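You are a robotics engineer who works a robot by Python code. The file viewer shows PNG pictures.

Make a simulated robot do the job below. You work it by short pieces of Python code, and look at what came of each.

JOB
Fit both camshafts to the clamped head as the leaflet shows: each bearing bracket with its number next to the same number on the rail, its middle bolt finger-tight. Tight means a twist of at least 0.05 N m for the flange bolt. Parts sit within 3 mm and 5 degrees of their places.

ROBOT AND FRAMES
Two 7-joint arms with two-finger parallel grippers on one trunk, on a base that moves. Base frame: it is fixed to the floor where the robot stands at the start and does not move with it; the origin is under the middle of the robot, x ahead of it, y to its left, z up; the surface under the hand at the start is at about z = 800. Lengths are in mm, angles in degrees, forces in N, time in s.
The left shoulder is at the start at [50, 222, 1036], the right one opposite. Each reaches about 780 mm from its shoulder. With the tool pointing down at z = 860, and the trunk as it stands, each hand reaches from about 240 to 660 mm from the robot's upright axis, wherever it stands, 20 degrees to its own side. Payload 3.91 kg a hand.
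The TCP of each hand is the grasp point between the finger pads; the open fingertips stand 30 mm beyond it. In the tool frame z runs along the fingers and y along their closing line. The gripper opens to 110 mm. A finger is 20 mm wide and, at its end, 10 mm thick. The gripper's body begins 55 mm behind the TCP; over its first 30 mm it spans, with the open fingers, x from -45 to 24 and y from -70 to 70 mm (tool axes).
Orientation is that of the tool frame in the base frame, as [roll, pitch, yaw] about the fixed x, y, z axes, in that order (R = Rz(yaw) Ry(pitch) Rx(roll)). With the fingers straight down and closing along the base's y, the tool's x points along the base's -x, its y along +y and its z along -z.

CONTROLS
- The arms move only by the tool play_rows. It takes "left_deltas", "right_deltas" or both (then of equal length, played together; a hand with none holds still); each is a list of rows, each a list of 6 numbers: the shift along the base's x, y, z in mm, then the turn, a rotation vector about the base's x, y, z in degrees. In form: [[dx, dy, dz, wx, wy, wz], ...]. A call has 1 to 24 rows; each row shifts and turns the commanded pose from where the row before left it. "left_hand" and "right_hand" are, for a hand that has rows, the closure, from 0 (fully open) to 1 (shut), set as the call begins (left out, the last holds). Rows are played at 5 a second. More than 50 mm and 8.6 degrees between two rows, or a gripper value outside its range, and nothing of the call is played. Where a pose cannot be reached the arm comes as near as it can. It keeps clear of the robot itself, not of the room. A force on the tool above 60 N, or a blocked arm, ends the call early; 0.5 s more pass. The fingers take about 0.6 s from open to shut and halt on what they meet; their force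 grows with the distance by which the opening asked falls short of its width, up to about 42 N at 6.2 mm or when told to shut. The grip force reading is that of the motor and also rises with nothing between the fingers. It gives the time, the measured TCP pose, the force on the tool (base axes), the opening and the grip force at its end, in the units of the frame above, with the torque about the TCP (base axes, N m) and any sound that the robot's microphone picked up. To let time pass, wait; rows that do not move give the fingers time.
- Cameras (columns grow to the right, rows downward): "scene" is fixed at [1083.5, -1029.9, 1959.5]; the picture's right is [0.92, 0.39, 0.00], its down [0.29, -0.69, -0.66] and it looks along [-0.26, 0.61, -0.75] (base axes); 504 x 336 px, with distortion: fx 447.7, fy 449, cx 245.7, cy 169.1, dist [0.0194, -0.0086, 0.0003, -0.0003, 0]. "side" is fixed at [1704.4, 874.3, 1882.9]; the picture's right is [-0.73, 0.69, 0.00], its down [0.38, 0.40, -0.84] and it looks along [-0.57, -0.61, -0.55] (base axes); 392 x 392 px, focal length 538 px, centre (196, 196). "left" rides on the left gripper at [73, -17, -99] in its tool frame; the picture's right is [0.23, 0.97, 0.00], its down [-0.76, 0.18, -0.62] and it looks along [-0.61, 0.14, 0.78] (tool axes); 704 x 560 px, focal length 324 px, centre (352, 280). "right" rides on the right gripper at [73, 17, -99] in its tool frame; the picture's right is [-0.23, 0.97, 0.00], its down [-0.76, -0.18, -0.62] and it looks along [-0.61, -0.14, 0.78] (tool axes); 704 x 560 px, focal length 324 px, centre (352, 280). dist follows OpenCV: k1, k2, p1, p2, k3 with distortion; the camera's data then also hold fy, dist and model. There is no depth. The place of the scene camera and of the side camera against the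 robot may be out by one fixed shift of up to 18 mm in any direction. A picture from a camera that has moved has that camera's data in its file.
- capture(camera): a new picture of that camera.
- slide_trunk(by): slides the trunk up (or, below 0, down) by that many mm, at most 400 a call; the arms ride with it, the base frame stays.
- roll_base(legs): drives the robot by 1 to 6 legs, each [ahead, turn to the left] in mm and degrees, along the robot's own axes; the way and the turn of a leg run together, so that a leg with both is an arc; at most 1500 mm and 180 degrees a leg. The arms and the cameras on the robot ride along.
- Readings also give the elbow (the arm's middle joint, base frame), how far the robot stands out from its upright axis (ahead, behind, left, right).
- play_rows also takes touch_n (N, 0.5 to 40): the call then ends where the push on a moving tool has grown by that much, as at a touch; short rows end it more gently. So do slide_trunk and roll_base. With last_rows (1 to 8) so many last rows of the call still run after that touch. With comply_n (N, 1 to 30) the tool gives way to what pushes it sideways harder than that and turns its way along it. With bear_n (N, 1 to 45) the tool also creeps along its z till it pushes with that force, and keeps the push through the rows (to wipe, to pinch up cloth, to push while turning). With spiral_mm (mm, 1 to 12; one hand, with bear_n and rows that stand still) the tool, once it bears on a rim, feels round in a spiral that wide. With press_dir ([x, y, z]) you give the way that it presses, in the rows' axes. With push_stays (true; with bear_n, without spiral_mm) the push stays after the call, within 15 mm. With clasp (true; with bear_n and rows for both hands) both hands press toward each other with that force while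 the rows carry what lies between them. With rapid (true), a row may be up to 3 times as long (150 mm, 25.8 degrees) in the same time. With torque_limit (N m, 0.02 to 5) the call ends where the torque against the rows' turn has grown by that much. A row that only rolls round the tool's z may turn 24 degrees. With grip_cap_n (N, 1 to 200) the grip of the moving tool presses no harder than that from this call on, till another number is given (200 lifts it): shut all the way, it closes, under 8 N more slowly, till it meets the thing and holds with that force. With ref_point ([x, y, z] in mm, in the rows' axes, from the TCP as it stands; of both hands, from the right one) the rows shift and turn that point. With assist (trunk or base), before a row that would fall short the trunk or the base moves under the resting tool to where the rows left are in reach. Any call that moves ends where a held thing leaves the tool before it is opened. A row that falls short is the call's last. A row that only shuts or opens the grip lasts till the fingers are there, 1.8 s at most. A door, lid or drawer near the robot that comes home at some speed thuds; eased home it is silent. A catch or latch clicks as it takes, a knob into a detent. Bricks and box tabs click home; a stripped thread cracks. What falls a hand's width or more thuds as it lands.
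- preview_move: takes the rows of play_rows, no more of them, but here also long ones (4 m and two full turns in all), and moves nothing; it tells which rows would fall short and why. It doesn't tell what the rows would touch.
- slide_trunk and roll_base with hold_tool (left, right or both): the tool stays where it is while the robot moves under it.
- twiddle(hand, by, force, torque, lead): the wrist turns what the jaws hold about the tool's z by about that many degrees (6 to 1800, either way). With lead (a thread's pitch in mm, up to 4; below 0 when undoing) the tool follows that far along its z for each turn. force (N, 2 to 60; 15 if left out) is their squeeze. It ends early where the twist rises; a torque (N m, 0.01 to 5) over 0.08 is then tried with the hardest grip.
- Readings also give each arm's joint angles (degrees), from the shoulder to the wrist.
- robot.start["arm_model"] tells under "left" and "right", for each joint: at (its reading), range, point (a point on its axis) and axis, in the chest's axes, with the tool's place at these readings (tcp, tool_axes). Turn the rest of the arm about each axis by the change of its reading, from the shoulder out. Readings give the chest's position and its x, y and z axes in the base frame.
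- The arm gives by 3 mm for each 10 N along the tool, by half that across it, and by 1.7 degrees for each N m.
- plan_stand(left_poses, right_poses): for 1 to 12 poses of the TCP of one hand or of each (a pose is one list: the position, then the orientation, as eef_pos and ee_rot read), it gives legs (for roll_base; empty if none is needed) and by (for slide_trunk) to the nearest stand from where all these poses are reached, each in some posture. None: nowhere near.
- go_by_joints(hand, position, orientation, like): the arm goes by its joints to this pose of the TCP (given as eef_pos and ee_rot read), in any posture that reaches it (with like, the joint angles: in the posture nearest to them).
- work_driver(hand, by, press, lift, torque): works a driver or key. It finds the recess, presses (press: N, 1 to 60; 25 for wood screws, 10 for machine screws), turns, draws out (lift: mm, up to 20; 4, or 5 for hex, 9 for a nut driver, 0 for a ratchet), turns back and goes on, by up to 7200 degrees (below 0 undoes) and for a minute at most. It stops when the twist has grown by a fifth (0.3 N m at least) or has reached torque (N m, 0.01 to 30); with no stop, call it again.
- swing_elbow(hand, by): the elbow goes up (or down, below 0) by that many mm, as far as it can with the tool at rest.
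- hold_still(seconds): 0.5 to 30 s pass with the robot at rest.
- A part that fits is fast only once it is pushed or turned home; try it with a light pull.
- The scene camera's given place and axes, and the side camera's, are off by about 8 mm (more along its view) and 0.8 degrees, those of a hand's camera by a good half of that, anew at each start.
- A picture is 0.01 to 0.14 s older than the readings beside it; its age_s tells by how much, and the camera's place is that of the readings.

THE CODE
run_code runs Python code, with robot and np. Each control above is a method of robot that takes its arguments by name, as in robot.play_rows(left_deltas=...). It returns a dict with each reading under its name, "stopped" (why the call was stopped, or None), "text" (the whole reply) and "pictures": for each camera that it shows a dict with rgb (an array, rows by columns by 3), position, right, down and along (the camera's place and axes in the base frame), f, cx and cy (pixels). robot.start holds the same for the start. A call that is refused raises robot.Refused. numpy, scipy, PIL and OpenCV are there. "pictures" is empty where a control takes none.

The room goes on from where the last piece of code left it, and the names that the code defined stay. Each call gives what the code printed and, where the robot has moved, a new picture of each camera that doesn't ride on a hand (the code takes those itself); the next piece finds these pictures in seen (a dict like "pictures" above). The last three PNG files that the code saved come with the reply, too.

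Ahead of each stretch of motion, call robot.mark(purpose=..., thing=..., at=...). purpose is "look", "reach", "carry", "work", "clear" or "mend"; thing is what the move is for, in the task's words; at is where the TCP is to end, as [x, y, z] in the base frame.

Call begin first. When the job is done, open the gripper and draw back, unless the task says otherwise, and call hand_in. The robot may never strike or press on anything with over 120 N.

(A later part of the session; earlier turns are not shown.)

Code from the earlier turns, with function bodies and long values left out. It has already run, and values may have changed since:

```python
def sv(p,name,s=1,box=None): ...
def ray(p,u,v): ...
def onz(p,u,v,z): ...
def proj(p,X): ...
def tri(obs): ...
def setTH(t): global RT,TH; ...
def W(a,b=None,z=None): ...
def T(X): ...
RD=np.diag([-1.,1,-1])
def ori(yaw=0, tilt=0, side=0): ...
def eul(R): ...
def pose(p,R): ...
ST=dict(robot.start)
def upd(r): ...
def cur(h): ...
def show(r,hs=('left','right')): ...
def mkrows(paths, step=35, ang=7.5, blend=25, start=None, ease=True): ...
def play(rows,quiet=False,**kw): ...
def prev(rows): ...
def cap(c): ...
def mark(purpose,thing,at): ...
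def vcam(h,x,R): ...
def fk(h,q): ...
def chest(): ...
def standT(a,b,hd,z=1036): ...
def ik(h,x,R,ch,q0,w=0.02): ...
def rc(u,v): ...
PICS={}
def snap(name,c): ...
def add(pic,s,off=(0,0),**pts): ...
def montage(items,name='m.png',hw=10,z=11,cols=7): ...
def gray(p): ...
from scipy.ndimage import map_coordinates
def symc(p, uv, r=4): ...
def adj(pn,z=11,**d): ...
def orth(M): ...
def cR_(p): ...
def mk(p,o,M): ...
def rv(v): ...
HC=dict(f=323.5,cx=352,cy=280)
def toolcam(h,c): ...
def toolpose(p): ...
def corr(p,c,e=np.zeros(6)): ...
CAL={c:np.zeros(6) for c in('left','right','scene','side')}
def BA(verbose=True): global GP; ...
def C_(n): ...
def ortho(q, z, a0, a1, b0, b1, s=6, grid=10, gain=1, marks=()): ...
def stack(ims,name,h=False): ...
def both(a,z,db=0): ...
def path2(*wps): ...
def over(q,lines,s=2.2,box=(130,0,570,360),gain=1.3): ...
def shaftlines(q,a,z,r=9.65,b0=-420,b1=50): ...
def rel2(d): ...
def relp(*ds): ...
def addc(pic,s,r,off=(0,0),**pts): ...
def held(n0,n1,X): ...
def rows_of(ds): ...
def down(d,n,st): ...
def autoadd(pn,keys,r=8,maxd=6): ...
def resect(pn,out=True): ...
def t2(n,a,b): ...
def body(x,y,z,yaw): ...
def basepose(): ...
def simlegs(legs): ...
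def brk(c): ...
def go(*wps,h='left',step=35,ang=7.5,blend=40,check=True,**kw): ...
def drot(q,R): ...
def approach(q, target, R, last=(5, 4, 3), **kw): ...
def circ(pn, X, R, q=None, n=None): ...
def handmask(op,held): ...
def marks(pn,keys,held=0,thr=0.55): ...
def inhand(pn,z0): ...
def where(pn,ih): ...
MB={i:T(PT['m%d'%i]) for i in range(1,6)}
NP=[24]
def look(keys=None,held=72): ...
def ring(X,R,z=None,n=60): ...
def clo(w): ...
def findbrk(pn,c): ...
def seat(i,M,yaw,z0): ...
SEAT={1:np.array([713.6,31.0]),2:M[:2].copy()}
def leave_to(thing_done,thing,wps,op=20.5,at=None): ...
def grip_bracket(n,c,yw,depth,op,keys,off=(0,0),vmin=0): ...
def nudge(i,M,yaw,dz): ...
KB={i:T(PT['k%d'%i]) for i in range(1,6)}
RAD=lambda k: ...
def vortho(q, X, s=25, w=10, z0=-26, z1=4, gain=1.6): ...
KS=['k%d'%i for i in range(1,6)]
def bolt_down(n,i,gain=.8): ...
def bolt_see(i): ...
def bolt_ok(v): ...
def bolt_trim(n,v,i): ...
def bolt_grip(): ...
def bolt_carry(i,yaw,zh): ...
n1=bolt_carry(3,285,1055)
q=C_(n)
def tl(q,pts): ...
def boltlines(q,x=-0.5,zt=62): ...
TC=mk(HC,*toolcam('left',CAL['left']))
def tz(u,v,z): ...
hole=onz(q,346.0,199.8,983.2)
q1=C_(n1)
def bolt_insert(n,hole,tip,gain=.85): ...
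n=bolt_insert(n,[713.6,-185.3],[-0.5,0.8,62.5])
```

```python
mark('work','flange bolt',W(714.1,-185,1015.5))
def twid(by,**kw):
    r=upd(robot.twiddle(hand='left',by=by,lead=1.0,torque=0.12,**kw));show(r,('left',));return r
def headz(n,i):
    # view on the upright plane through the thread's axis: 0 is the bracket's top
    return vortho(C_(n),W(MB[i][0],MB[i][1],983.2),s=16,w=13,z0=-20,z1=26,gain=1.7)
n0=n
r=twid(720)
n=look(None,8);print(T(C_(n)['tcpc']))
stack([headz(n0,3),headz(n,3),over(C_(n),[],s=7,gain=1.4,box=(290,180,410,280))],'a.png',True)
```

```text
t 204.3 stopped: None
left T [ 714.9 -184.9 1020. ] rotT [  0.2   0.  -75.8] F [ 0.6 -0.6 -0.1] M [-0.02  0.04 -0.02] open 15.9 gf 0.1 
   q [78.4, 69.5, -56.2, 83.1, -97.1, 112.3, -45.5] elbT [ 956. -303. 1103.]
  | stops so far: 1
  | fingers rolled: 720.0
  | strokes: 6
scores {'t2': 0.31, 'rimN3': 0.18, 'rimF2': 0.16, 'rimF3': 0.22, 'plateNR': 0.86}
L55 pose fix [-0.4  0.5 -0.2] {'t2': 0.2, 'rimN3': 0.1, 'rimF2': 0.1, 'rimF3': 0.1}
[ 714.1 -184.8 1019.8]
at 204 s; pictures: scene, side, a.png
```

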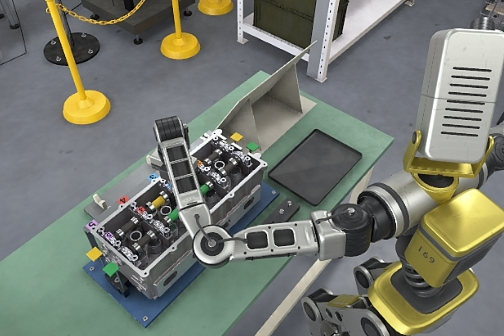

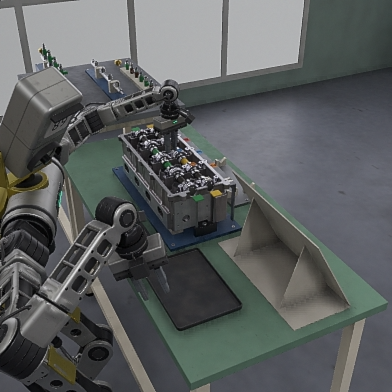

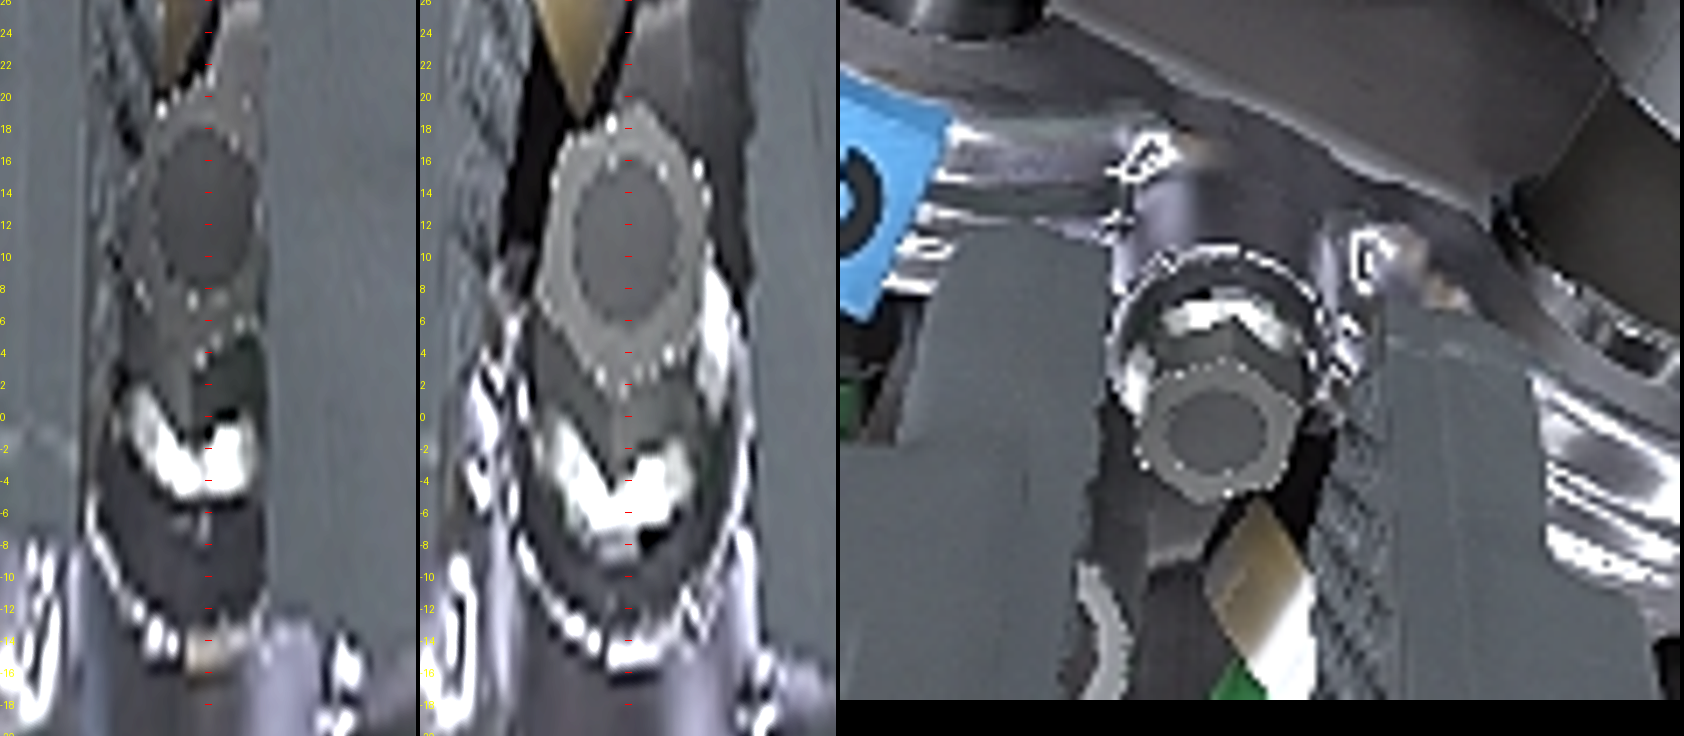

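```python
n0=n
r=twid(1800)
n=look(None,8);print(T(C_(n)['tcpc']))
stack([headz(n0,3),headz(n,3),over(C_(n),[],s=7,gain=1.4,box=(290,180,410,280))],'a.png',True)
```

```text
t 250.4 stopped: the twist at the wrist rose to the torque asked for
left T [ 713.6 -184.  1019.1] rotT [  0.4  -0.4 -34.7] F [ 0.2 -0.2 -0.6] M [ 0.01 -0.02 -0.02] open 16.1 gf 0.0 
   q [74.2, 68.2, -50.4, 82.7, -99.3, 114.2, -5.0] elbT [ 951. -301. 1094.]
  | stops so far: 1
  | fingers rolled: 1096.0
  | strokes: 9
  | stopped: the twist at the wrist rose to the torque asked for
scores {'t2': 0.34, 't4': 0.33, 'rimN3': 0.19, 'rimF2': 0.16, 'plateNR': 0.99}
L56 pose fix [ 0.3  0.2 -0.8] {'t2': 0.3, 't4': 0.2, 'rimN3': 0.2, 'rimF2': 0.2}
[ 713.3 -184.6 1018.3]
at 250 s; pictures: scene, side, a.png
```

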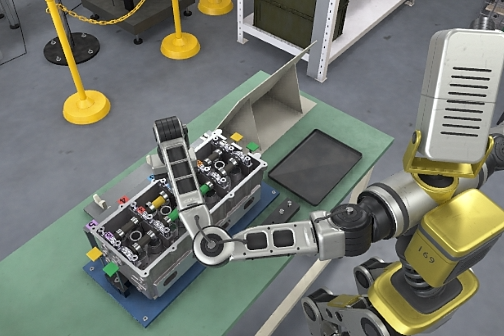

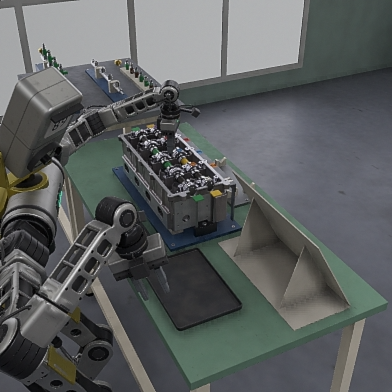

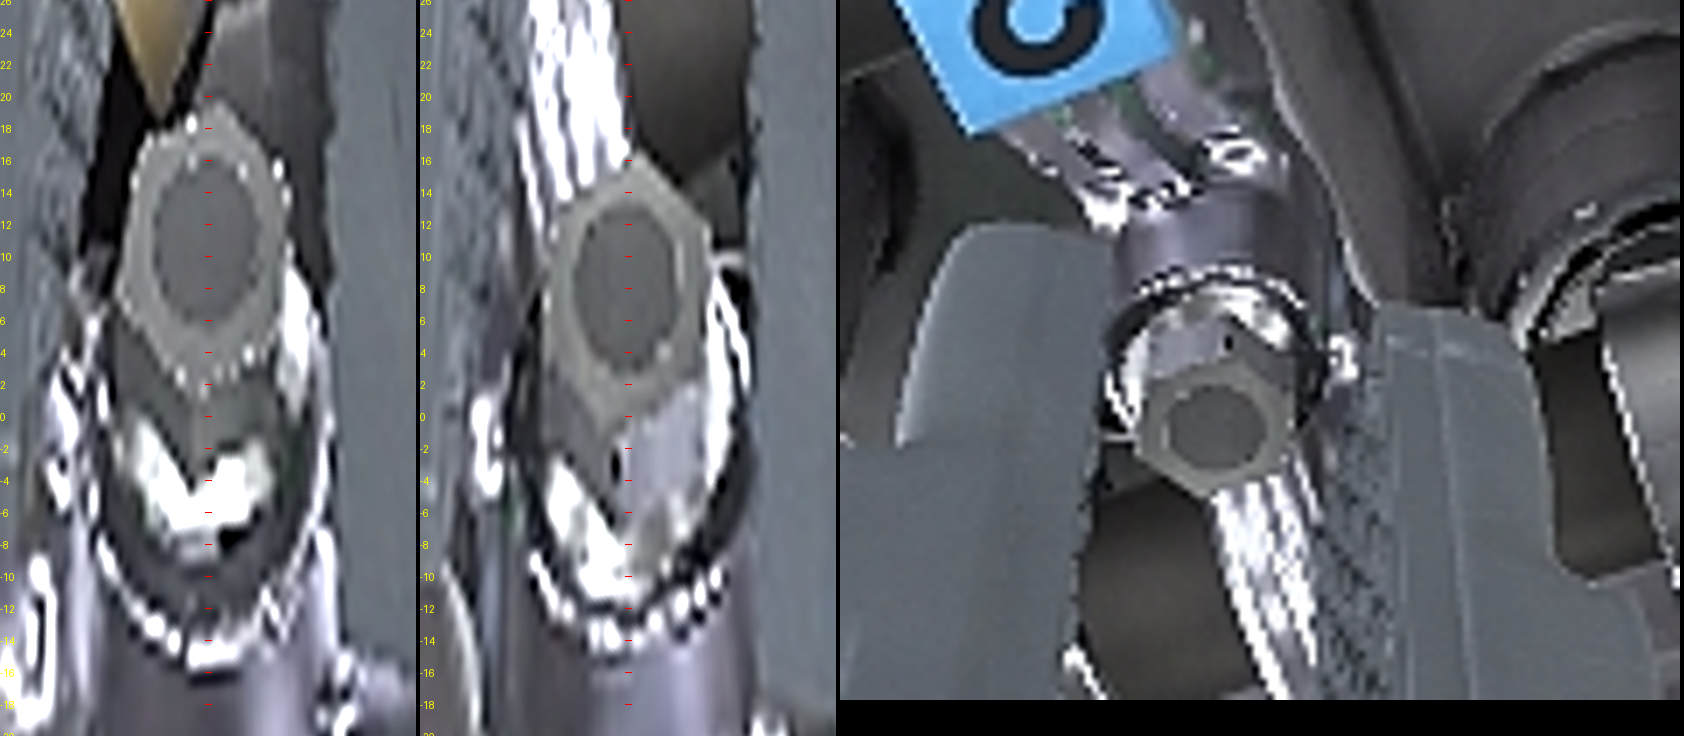

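```python
for k_ in('plateNR',): pass
def to_bolt(i):
    p=T(cur('left')[0]);R=cur('left')[1];k=KB[i];y0=eul(RT.T@R@RD.T)[2]%360
    if y0<100:y0+=360
    d=k[:2]-p[:2];d/=np.linalg.norm(d)
    rows=mkrows({'left':[(W(p[0],p[1],p[2]+28),R),(W(k[0]-12*d[0],k[1]-12*d[1],1045),ori(180+(y0-180)*.4)),(W(k[0],k[1],915),ori(180)),(W(k[0],k[1],882),ori(180))]},step=36,ang=8.3,blend=25)
    pv=prev(rows);assert 'every row' in pv['text']
    mark('reach','flange bolt',W(k[0],k[1],867))
    r=play(rows,left_hand=clo(21));assert not r['stopped']
    n=look(KS+['plateFL'],0)
    n,v=bolt_down(n,i)
    if not bolt_ok(v): n,v=bolt_trim(n,v,i)
    return n,v
def bolt_ok(v): return abs(v[0])<1.5 and abs(v[1])<1.5 and 24.0<v[2]<26.7
n,v=to_bolt(2)
n1=bolt_grip() if bolt_ok(v) else n
stack([over(C_(k),[],s=5,gain=1.6,box=(260,170,430,310)) for k in(n,n1)],'a.png',True)
```

```text
preview: every row is in reach
t 255.1 stopped: None
left T [906.6  35.3 881.6] rotT [  0.    0.1 179.7] F [ 0.3 -0.1 -0.6] M [-0.01 -0.   -0.01] open 21.2 gf 0.1 
   q [76.6, 57.4, -85.6, 130.7, -100.0, 89.5, -88.3] elbT [ 915. -253. 1079.]
  | left joints allow a turn about the tool's z of: [80.0, -260.0]
  | stops so far: 1
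scores {'k1': 0.23, 'k2': 0.31, 'k4': 0.29, 'k5': 0.3}
L57 pose fix [-0.4  0.5 -0.2] {'k1': 0.2, 'k2': 0.2, 'k4': 0.3, 'k5': 0.2}
delta [  0.8   0.1 -14.5] [0.1 0.1 0.4]
scores {'k1': 0.3, 'k2': 0.31, 'k4': 0.3, 'k5': 0.35}
L58 pose fix [-0.3  1.3  0.1] {'k1': 0.2, 'k2': 0.2, 'k4': 0.2, 'k5': 0.1}
head top in tool [ 0.1 -0.4 25.2]
t 257.6 stopped: None
left T [908.   34.5 866.5] rotT [   0.1    0.  -180. ] F [-0.7  0.5  0.1] M [-0.02  0.   -0.02] open 8.7 gf 41.5 
   q [74.7, 57.2, -86.8, 130.3, -102.6, 88.1, -87.7] elbT [ 918. -255. 1070.]
  | left joints allow a turn about the tool's z of: [80.0, -260.0]
  | stops so far: 1
at 258 s; pictures: scene, side, a.png
```

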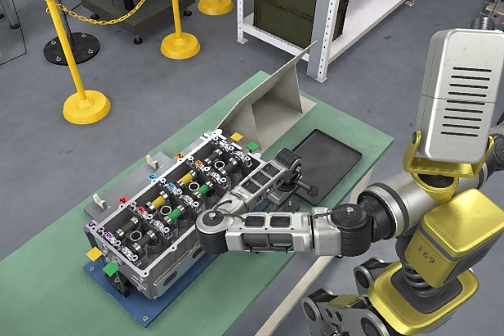

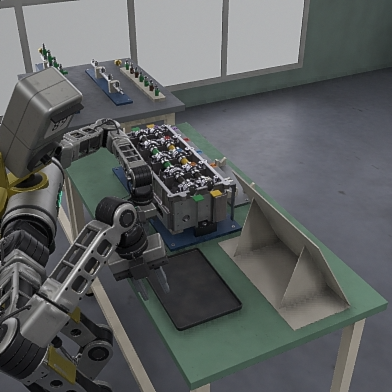

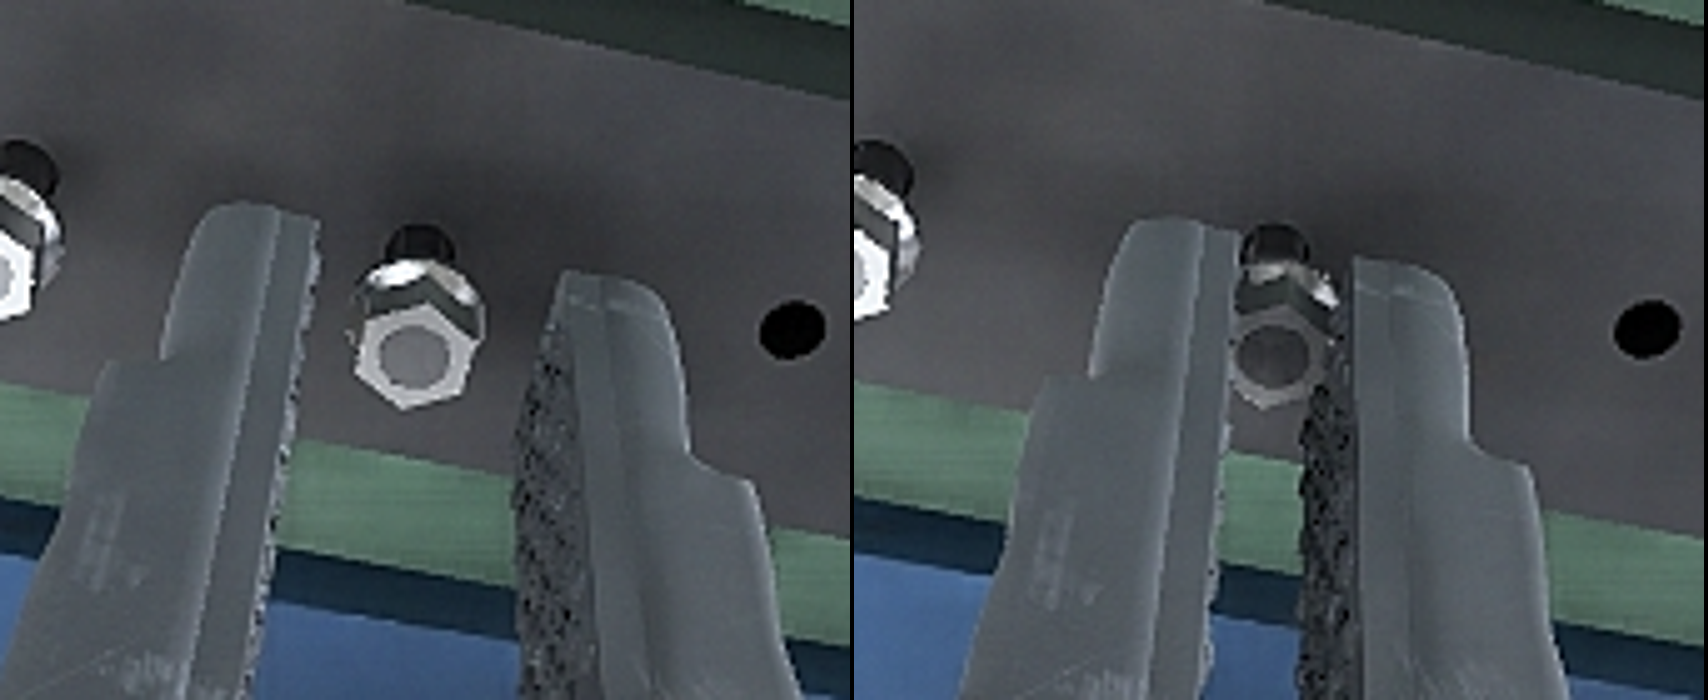

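```python
def bolt_carry(i,yaw,zh):
    mark('carry','flange bolt',W(SEAT[i][0],SEAT[i][1],1022))
    r=play({'left':rows_of([[0,0,2.5],[0,0,4.5],[0,0,5],[0,0,5],[0,0,5],[0,0,5]])},touch_n=12,quiet=True);assert not r['stopped'] and ST['left_opening']>7
    NP[0]+=1;n='L%d'%NP[0];snap(n,'left');p=T(cur('left')[0]);s=SEAT[i];KS.remove('k%d'%i)
    d=s-p[:2];d/=np.linalg.norm(d)
    r=go((p[0]+d[0]*30,p[1]+d[1]*30,1060,180+(yaw-180)*.42),(s[0]-d[0]*15,s[1]-d[1]*15,1072,yaw-2),(s[0],s[1],zh,yaw),step=36,ang=8.3,blend=30)
    return n
def bolt_measure(i,n1,v):
    n=look(None,8);q=C_(n)
    ends=[circ(n,W(SEAT[i][0]+d,SEAT[i][1],983.2),8.0,q) for d in(-63.05,63.05)];X=[T(onz(q,*c,983.2)) for c,s in ends];hole=(X[0]+X[1])/2
    print('ends',X,[round(s,2) for c,s in ends],'hole',hole,'thread',MB[i],'hole in tool',q['Rc'].T@(W(hole)-q['tcpc']))
    g=gray(PICS[n1]);ys=np.arange(-6,6.01,.1);pr=np.zeros_like(ys)
    for z in(52,54,56,58):
        uv=proj(TC,np.array([[v[0]+.17*y,y,z] for y in ys]));pr+=map_coordinates(g,[uv[:,1]-.5,uv[:,0]-.5],order=1)/4
    m=ys[pr>np.median(np.r_[pr[:12],pr[-12:]])+25];y=(m.min()+m.max())/2 if len(m) else 0;print('shank y',m.min() if len(m) else None,m.max() if len(m) else None)
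    q1=C_(n1)
    stack([over(q1,boltlines(q1,v[0],62),s=10,gain=1.3,box=(310,180,385,260)),over(q,[ring(W(hole),8.2),ring(W(hole),3.6)],s=10,gain=1.1,box=(310,180,385,260))],'a.png',True)
    return n,hole,[v[0],y*1.15,v[2]+37.3]
n1=bolt_carry(2,250,1054)
n,hole,tip=bolt_measure(2,n1,v);print(tip)
```

```text
preview: every row is in reach
t 262.0 stopped: None
left T [ 716.4  -75.7 1054.4] rotT [  -0.3   -0.1 -109.6] F [ 0.6 -0.5 -0.3] M [-0.   -0.02  0.01] open 8.7 gf 41.7 
   q [102.4, 59.1, -83.4, 85.2, -85.1, 107.5, -63.5] elbT [ 920. -260. 1154.]
  | left joints allow a turn about the tool's z of: [100.0, -230.0]
  | stops so far: 1
scores {'t1': 0.32, 'rimN2': 0.17, 'rimF2': 0.21, 'rimF3': 0.19}
L61 pose fix [-0.1  0.2  0.1] {'t1': 0.4, 'rimN2': 0.0, 'rimF2': 0.7, 'rimF3': 0.2}
ends [array([651.5, -76.4, 983.2]), array([777.2, -76.5, 983.2])] [np.float64(0.21), np.float64(0.3)] hole [714.3 -76.4 983.2] thread [714.2 -77.  961.1] hole in tool [-1.1 -1.2 71.8]
shank y -3.3000000000000096 3.0999999999999677
[np.float64(0.1306522492713961), np.float64(-0.1150000000000241), np.float64(62.45248813273949)]
at 262 s; pictures: scene, side, a.png
```

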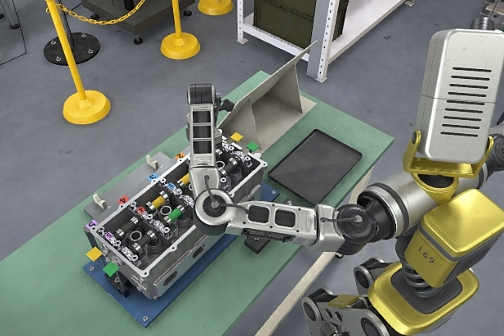

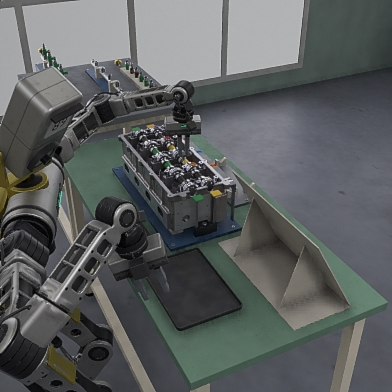

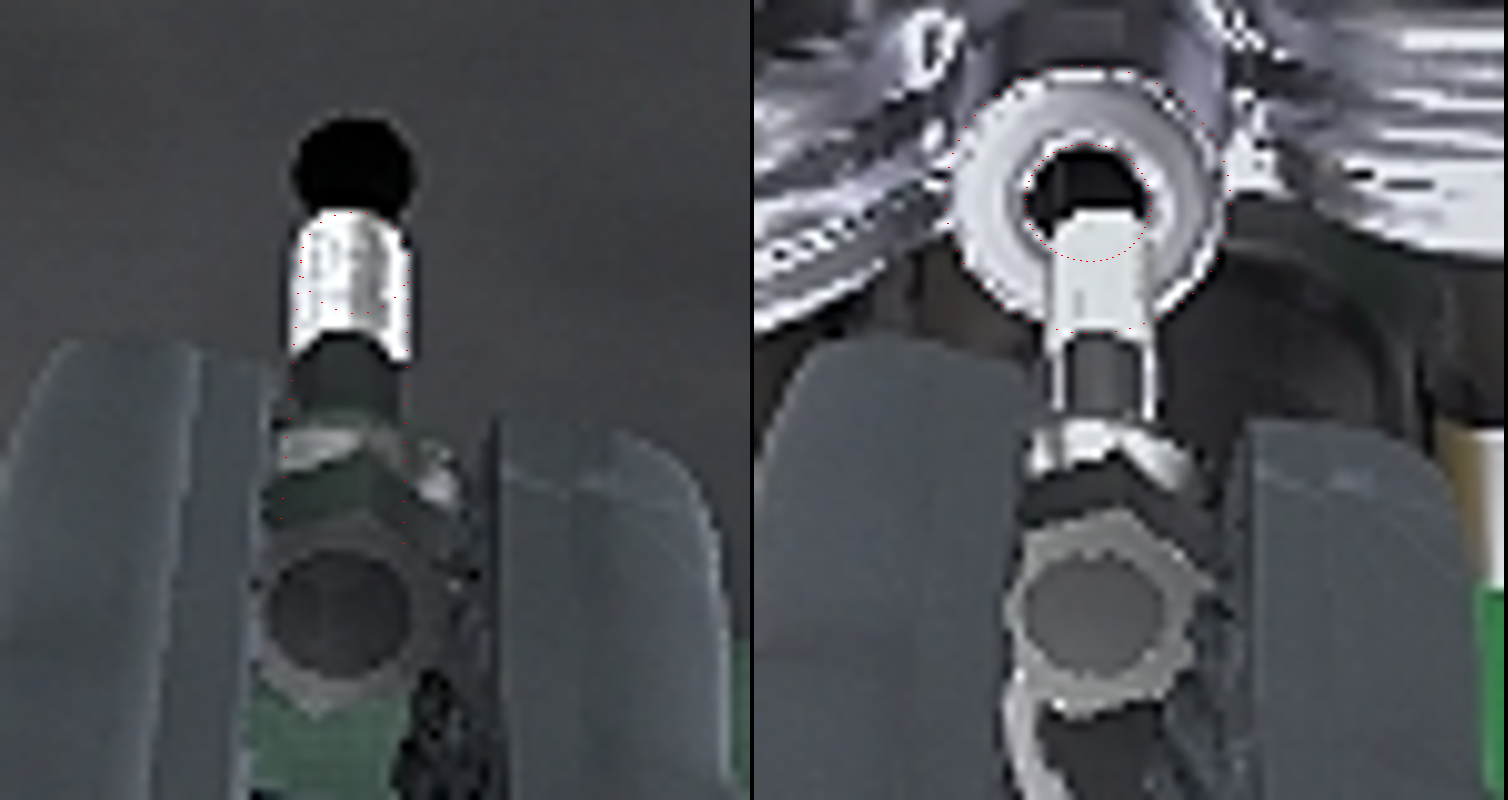

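```python
def bolt_start(i,n,hole,tip):
    n=bolt_insert(n,hole[:2]*.65+MB[i][:2]*.35,tip,gain=.8);q=C_(n);z=(q['tcpc']+q['Rc']@np.array(tip,float))[2];n0=n
    if z<960.3:
        mark('work','flange bolt',W(MB[i][0],MB[i][1],1017))
        twid(360);n=look(None,8);print(T(C_(n)['tcpc']))
    stack([headz(n0,i),headz(n,i),over(C_(n),[],s=7,gain=1.4,box=(290,180,410,280))],'a.png',True);return n
n=bolt_start(2,n,hole,tip)
```

```text
tip [715.8 -75.6 992.5] shift [-1.2 -0.8]
t 264.7 stopped: stopped in row 10 (left hand): the force on the tool changed by as much as was asked; the commanded pose now lies on the row's line, as far along as the tool got
left T [ 714.   -76.9 1022.1] rotT [  -0.5   -0.2 -109.9] F [-2.3 -2.   1.2] M [ 0.    0.06 -0.01] open 8.7 gf 41.7 
   q [98.6, 60.6, -84.1, 87.4, -86.7, 103.2, -63.5] elbT [ 923. -264. 1144.]
  | left joints allow a turn about the tool's z of: [100.0, -230.0]
  | stops so far: 1
  | stopped in row 10 (left hand): the force on the tool changed by as much as was asked; the commanded pose now lies on the row's line, as far along as the tool got
scores {'t1': 0.33, 'rimN2': 0.16, 'rimF2': 0.21, 'rimF3': 0.15}
L62 pose fix [ 0.1  0.3 -0.4] {'t1': 0.4, 'rimN2': 0.1, 'rimF2': 0.6, 'rimF3': 0.2}
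tip now [713.6 -76.8 959.2]
t 280.4 stopped: None
left T [ 714.   -76.7 1021.6] rotT [  -0.2   -0.4 -110.2] F [ 0.4 -0.1  0.3] M [-0.01 -0.01  0.  ] open 16.2 gf 0.0 
   q [85.7, 58.6, -65.7, 87.1, -93.9, 110.5, -63.8] elbT [ 915. -256. 1110.]
  | stops so far: 1
  | fingers rolled: 360.0
  | strokes: 3
scores {'t1': 0.34, 'rimN2': 0.16, 'rimF2': 0.23, 'rimF3': 0.17}
L63 pose fix [-0.3  0.  -0.6] {'t1': 0.3, 'rimN2': 0.3, 'rimF2': 0.4, 'rimF3': 0.3}
[ 714.2  -76.8 1020.9]
at 280 s; pictures: scene, side, a.png
```

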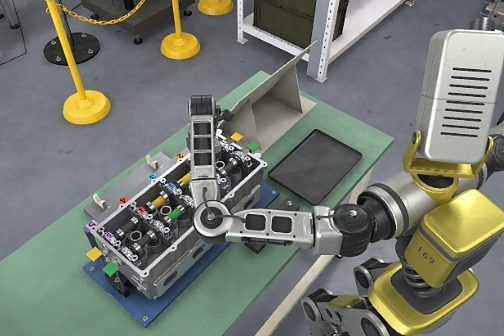

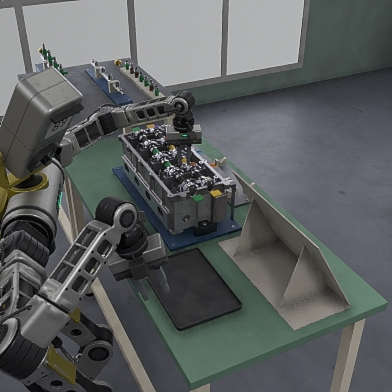

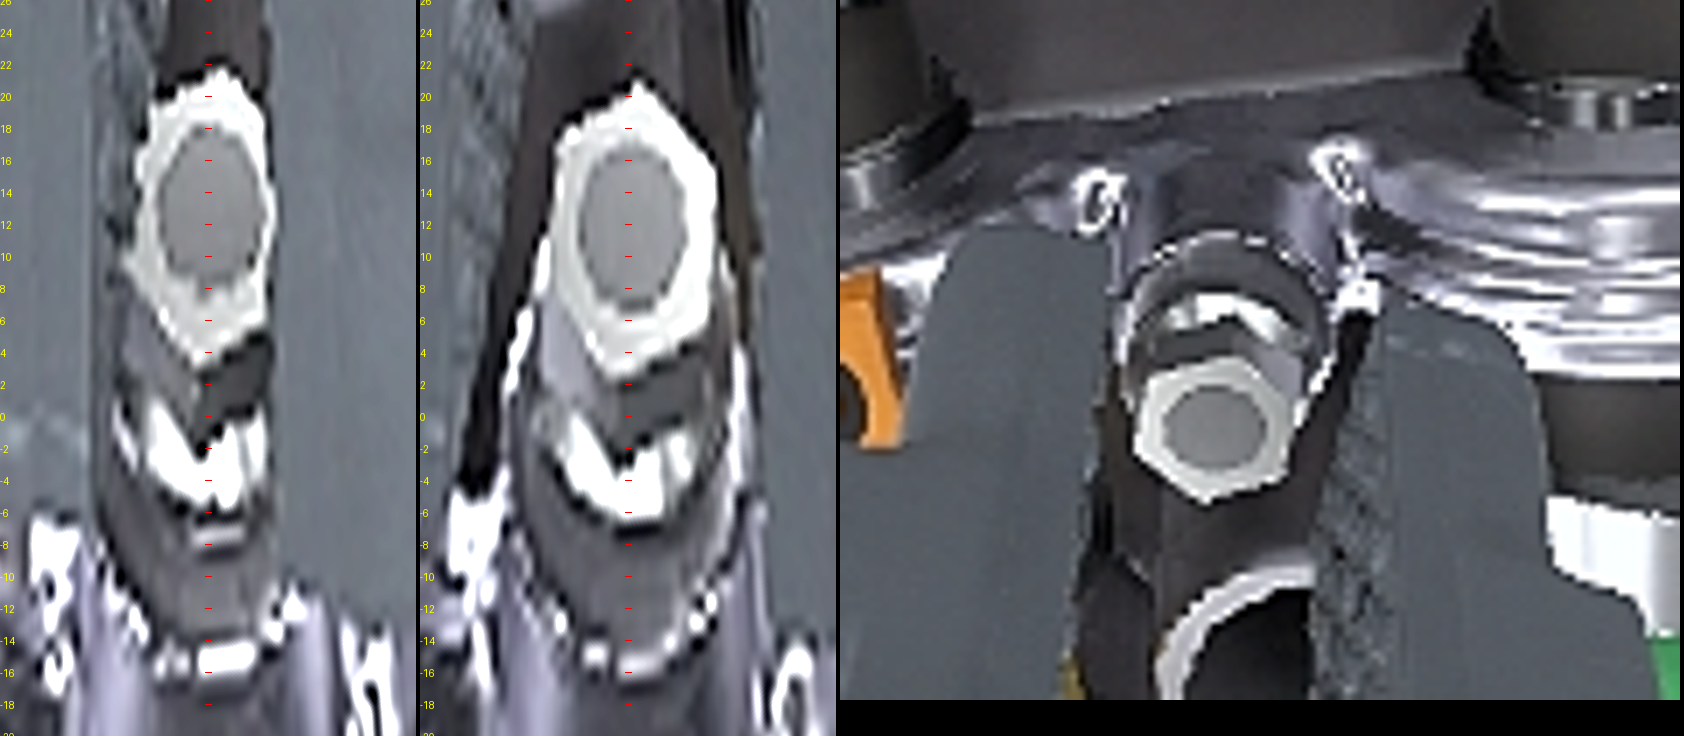

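```python
def bolt_finish(i,n0):
    r=twid(1800);n=look(None,8);print(T(C_(n)['tcpc']))
    stack([headz(n0,i),headz(n,i),over(C_(n),[],s=7,gain=1.4,box=(290,180,410,280))],'a.png',True);return n,r
n,r=bolt_finish(2,n)
```

```text
t 338.4 stopped: the twist at the wrist rose to the torque asked for
left T [ 714.3  -76.8 1017.6] rotT [ -0.9   0.1 -73.8] F [ 0.4 -0.4  0.7] M [-0.01 -0.01  0.01] open 16.2 gf 0.0 
   q [77.5, 56.5, -53.9, 87.8, -99.5, 114.7, -27.8] elbT [ 910. -250. 1086.]
  | stops so far: 1
  | fingers rolled: 1462.0
  | strokes: 10
  | stopped: the twist at the wrist rose to the torque asked for
scores {'t1': 0.28, 'rimN2': 0.18, 'rimF2': 0.16}
L64 pose fix [ 0.2 -0.4  0.7] {'t1': 0.3, 'rimN2': 0.1, 'rimF2': 0.6}
[ 714.4  -76.9 1018.3]
at 338 s; pictures: scene, side, a.png
```

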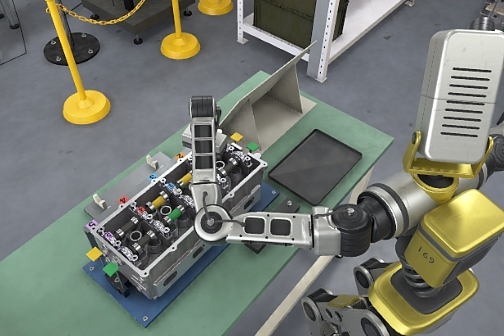

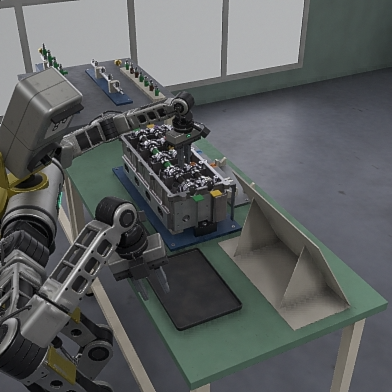

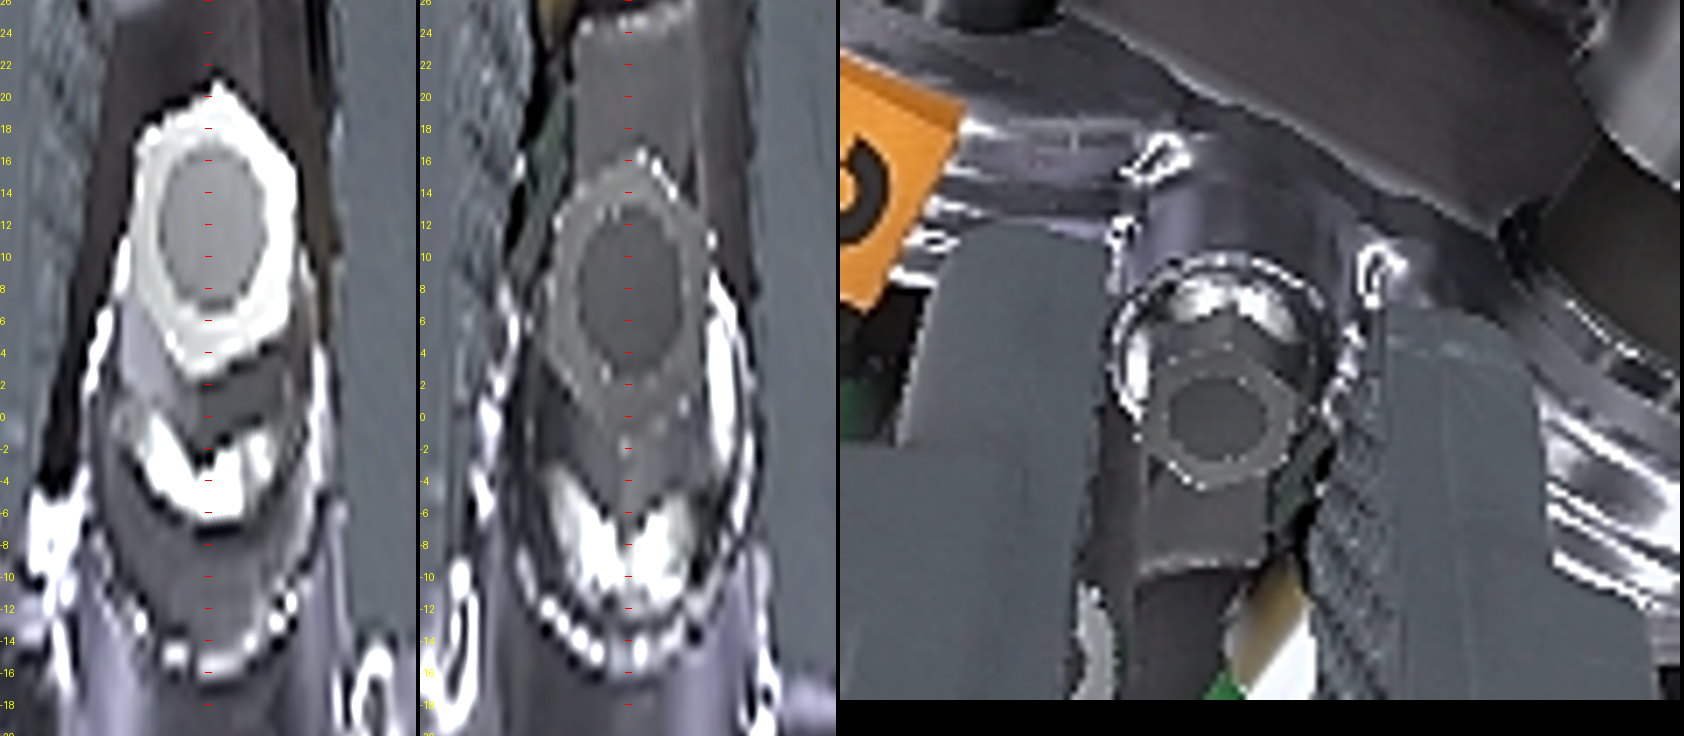

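```python
n,v=to_bolt(4);assert bolt_ok(v)
n1=bolt_grip();assert 8<ST['left_opening']<10
n1=bolt_carry(4,290,1054)
n,hole,tip=bolt_measure(4,n1,v);print(tip)
```

```text
preview: every row is in reach
t 342.3 stopped: None
left T [909.4 -42.7 883.6] rotT [   0.2   -0.1 -179.9] F [-0.8 -0.2 -0.3] M [0.04 0.02 0.01] open 21.4 gf 0.1 
   q [68.8, 75.5, -77.7, 136.6, -99.7, 88.3, -100.1] elbT [ 981. -324. 1085.]
  | left joints allow a turn about the tool's z of: [70.0, -270.0]
  | stops so far: 1
scores {'k1': 0.31, 'k4': 0.2, 'k5': 0.3, 'plateFL': 0.55}
L65 pose fix [ 0.2  1.2 -0.6] {'k1': 0.3, 'k4': 0.3, 'k5': 0.1, 'plateFL': 0.7}
delta [ -1.6  -1.6 -15.5] [ 0.3 -0.  -0.1]
scores {'k1': 0.35, 'k4': 0.33, 'k5': 0.37, 'plateFL': 0.44}
L66 pose fix [-0.8  1.6 -0.1] {'k1': 0.3, 'k4': 0.6, 'k5': 0.2, 'plateFL': 0.8}
head top in tool [ 1.3 -1.  25.5]
t 344.2 stopped: None
left T [907.3 -45.8 867.4] rotT [ -0.2  -0.1 179.8] F [-0.4 -0.  -0.4] M [ 0.    0.   -0.01] open 8.7 gf 42.1 
   q [66.6, 75.9, -79.0, 135.3, -102.3, 85.6, -101.8] elbT [ 988. -322. 1084.]
  | left joints allow a turn about the tool's z of: [70.0, -270.0]
  | stops so far: 1
preview: every row is in reach
t 349.6 stopped: None
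left T [ 713.8 -291.5 1054.1] rotT [ -0.1  -0.1 -69.8] F [-0.   0.4  0. ] M [-0.01  0.01  0.  ] open 8.7 gf 41.7 
   q [101.6, 76.0, -78.8, 68.7, -95.9, 111.7, -59.1] elbT [ 980. -322. 1140.]
  | left joints allow a turn about the tool's z of: [110.0, -230.0]
  | stops so far: 1
scores {'t3': 0.3, 'rimN4': 0.13, 'rimN5': 0.15, 'rimF3': 0.13, 'rimF4': 0.2, 'plateNR': 1.0}
L69 pose fix [-0.3 -0.   0.4] {'t3': 0.4, 'rimN4': 0.2, 'rimN5': 0.4, 'rimF3': 0.3, 'rimF4': 0.0}
ends [array([ 651. , -291.5,  983.2]), array([ 776.9, -291.2,  983.2])] [np.float64(0.19), np.float64(0.36)] hole [ 714.  -291.4  983.2] thread [ 714.3 -291.9  961.3] hole in tool [ 0.1  1.3 70.5]
shank y -3.500000000000009 2.8999999999999684
[np.float64(1.266917555370936), np.float64(-0.3450000000000233), np.float64(62.7552827840542)]
at 350 s; pictures: scene, side, a.png
```

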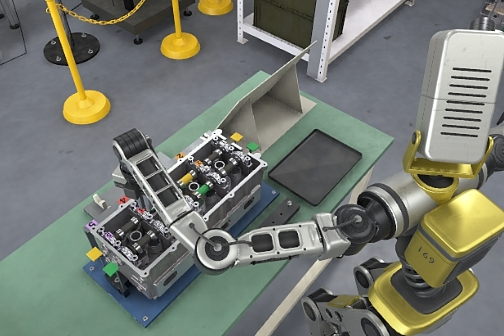

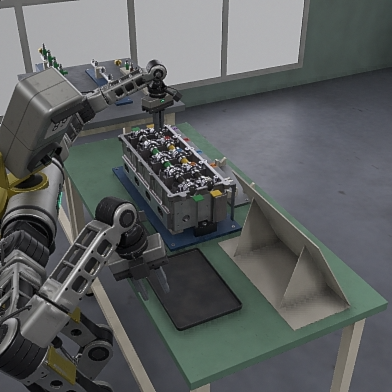

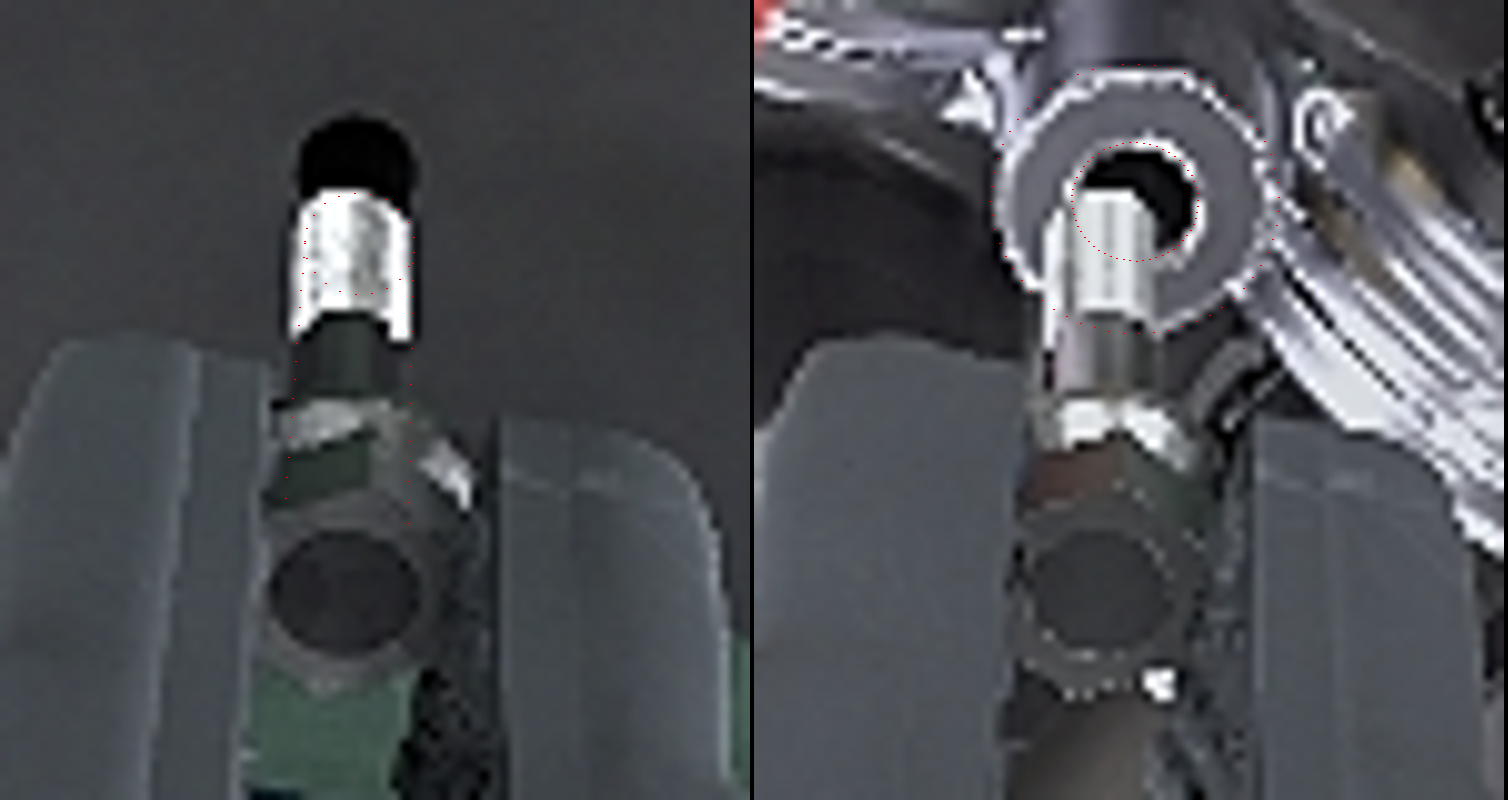

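```python
def bolt_start(i,n,hole,tip,gain=.85):
    n=bolt_insert(n,hole[:2]*.65+MB[i][:2]*.35,tip,gain=gain);q=C_(n);z=(q['tcpc']+q['Rc']@np.array(tip,float))[2];n0=n
    if z<960.3:
        mark('work','flange bolt',W(MB[i][0],MB[i][1],1017))
        twid(360);n=look(None,8);print(T(C_(n)['tcpc']))
    stack([headz(n0,i),headz(n,i),over(C_(n),[],s=7,gain=1.4,box=(290,180,410,280))],'a.png',True);return n
n=bolt_start(4,n,hole,tip,.95)
```

```text
tip [ 712.  -290.8  990.9] shift [ 2.  -0.7]
t 351.0 stopped: stopped in row 5 (left hand): the force on the tool changed by as much as was asked; the commanded pose now lies on the row's line, as far along as the tool got
left T [ 715.6 -293.9 1046.8] rotT [ -0.1  -0.1 -69.9] F [ 0.7 -0.7  2.7] M [-0.01 -0.01  0.  ] open 8.7 gf 42.2 
   q [100.5, 77.0, -78.8, 69.6, -95.6, 110.7, -59.1] elbT [ 985. -322. 1136.]
  | left joints allow a turn about the tool's z of: [110.0, -230.0]
  | stops so far: 1
  | stopped in row 5 (left hand): the force on the tool changed by as much as was asked; the commanded pose now lies on the row's line, as far along as the tool got
scores {'t3': 0.3, 'rimN4': 0.14, 'rimN5': 0.17, 'rimF3': 0.14, 'rimF4': 0.19, 'plateNR': 1.0}
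L70 pose fix [-0.2 -0.1  0.2] {'t3': 0.4, 'rimN4': 0.1, 'rimN5': 0.1, 'rimF3': 0.4, 'rimF4': 0.1}
tip now [ 714.2 -293.   983.9]
at 351 s; pictures: scene, side, a.png
```

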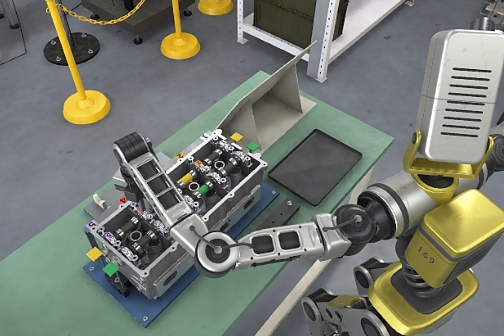

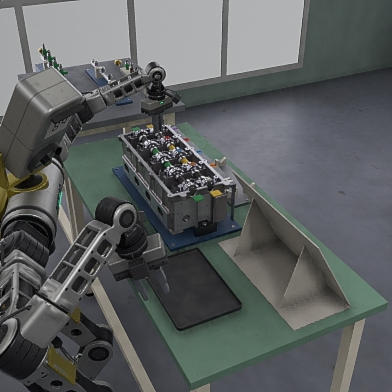

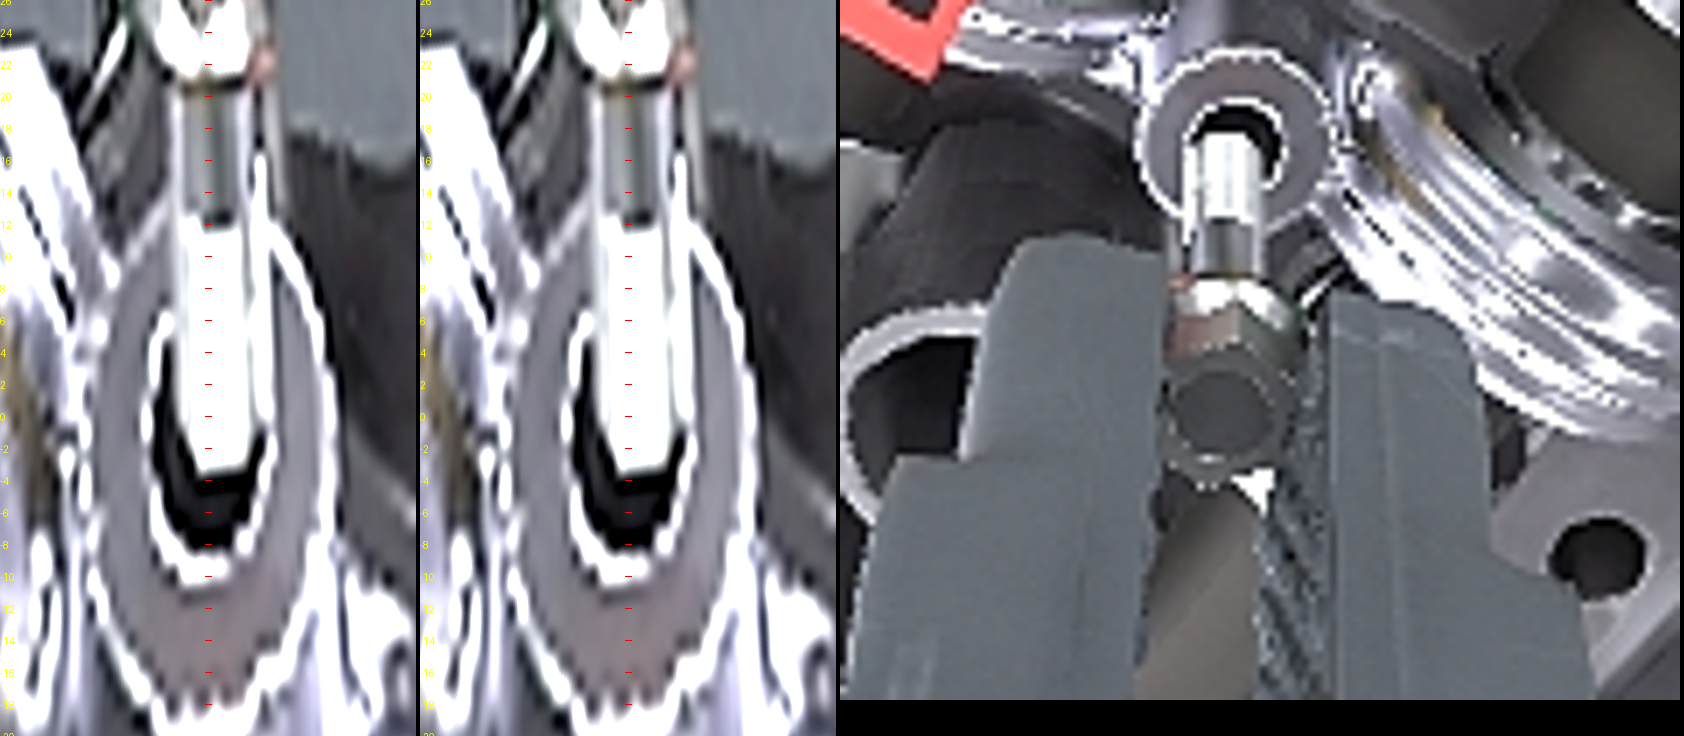

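```python
def bolt_retry(i,n,hole,tip,gain=.8):
    q=C_(n);tp=T(q['tcpc']+q['Rc']@np.array(tip,float));d=(hole[:2]-tp[:2])*gain;print('shift',d)
    mark('mend','flange bolt',W(MB[i][0],MB[i][1],1022))
    play({'left':rows_of([[d[0]*.3,d[1]*.3,1.3],[d[0]*.7,d[1]*.7,0],[0,0,-2],[0,0,-3]]+[[0,0,-5]]*3+[[0,0,-3]]*4)},touch_n=6)
    n=look(None,8);q=C_(n);tp=T(q['tcpc']+q['Rc']@np.array(tip,float));print('tip now',tp);n0=n
    if tp[2]<960.3:
        mark('work','flange bolt',W(MB[i][0],MB[i][1],1017))
        twid(360);n=look(None,8);print(T(C_(n)['tcpc']))
    stack([headz(n0,i),headz(n,i),over(C_(n),[],s=7,gain=1.4,box=(290,180,410,280))],'a.png',True);return n
n=bolt_retry(4,n,hole,tip)
```

```text
shift [-0.2  1.3]
t 353.7 stopped: stopped in row 11 (left hand): the force on the tool changed by as much as was asked; the commanded pose now lies on the row's line, as far along as the tool got
left T [ 715.2 -290.3 1025.2] rotT [ -0.1  -0.2 -69.9] F [-0.3 -0.8  0.7] M [-0.04  0.03  0.  ] open 8.7 gf 41.6 
   q [97.4, 78.3, -79.4, 71.9, -94.5, 107.3, -57.8] elbT [ 989. -329. 1127.]
  | left joints allow a turn about the tool's z of: [110.0, -230.0]
  | stops so far: 1
  | stopped in row 11 (left hand): the force on the tool changed by as much as was asked; the commanded pose now lies on the row's line, as far along as the tool got
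scores {'t3': 0.33, 'rimN4': 0.15, 'rimN5': 0.18, 'rimF3': 0.15, 'rimF4': 0.2, 'plateNR': 0.79}
L71 pose fix [-0.4  0.3 -0.6] {'t3': 0.6, 'rimN4': 0.2, 'rimN5': 0.4, 'rimF3': 0.5, 'rimF4': 0.2}
tip now [ 714.  -290.2  962.1]
at 354 s; pictures: scene, side, a.png
```

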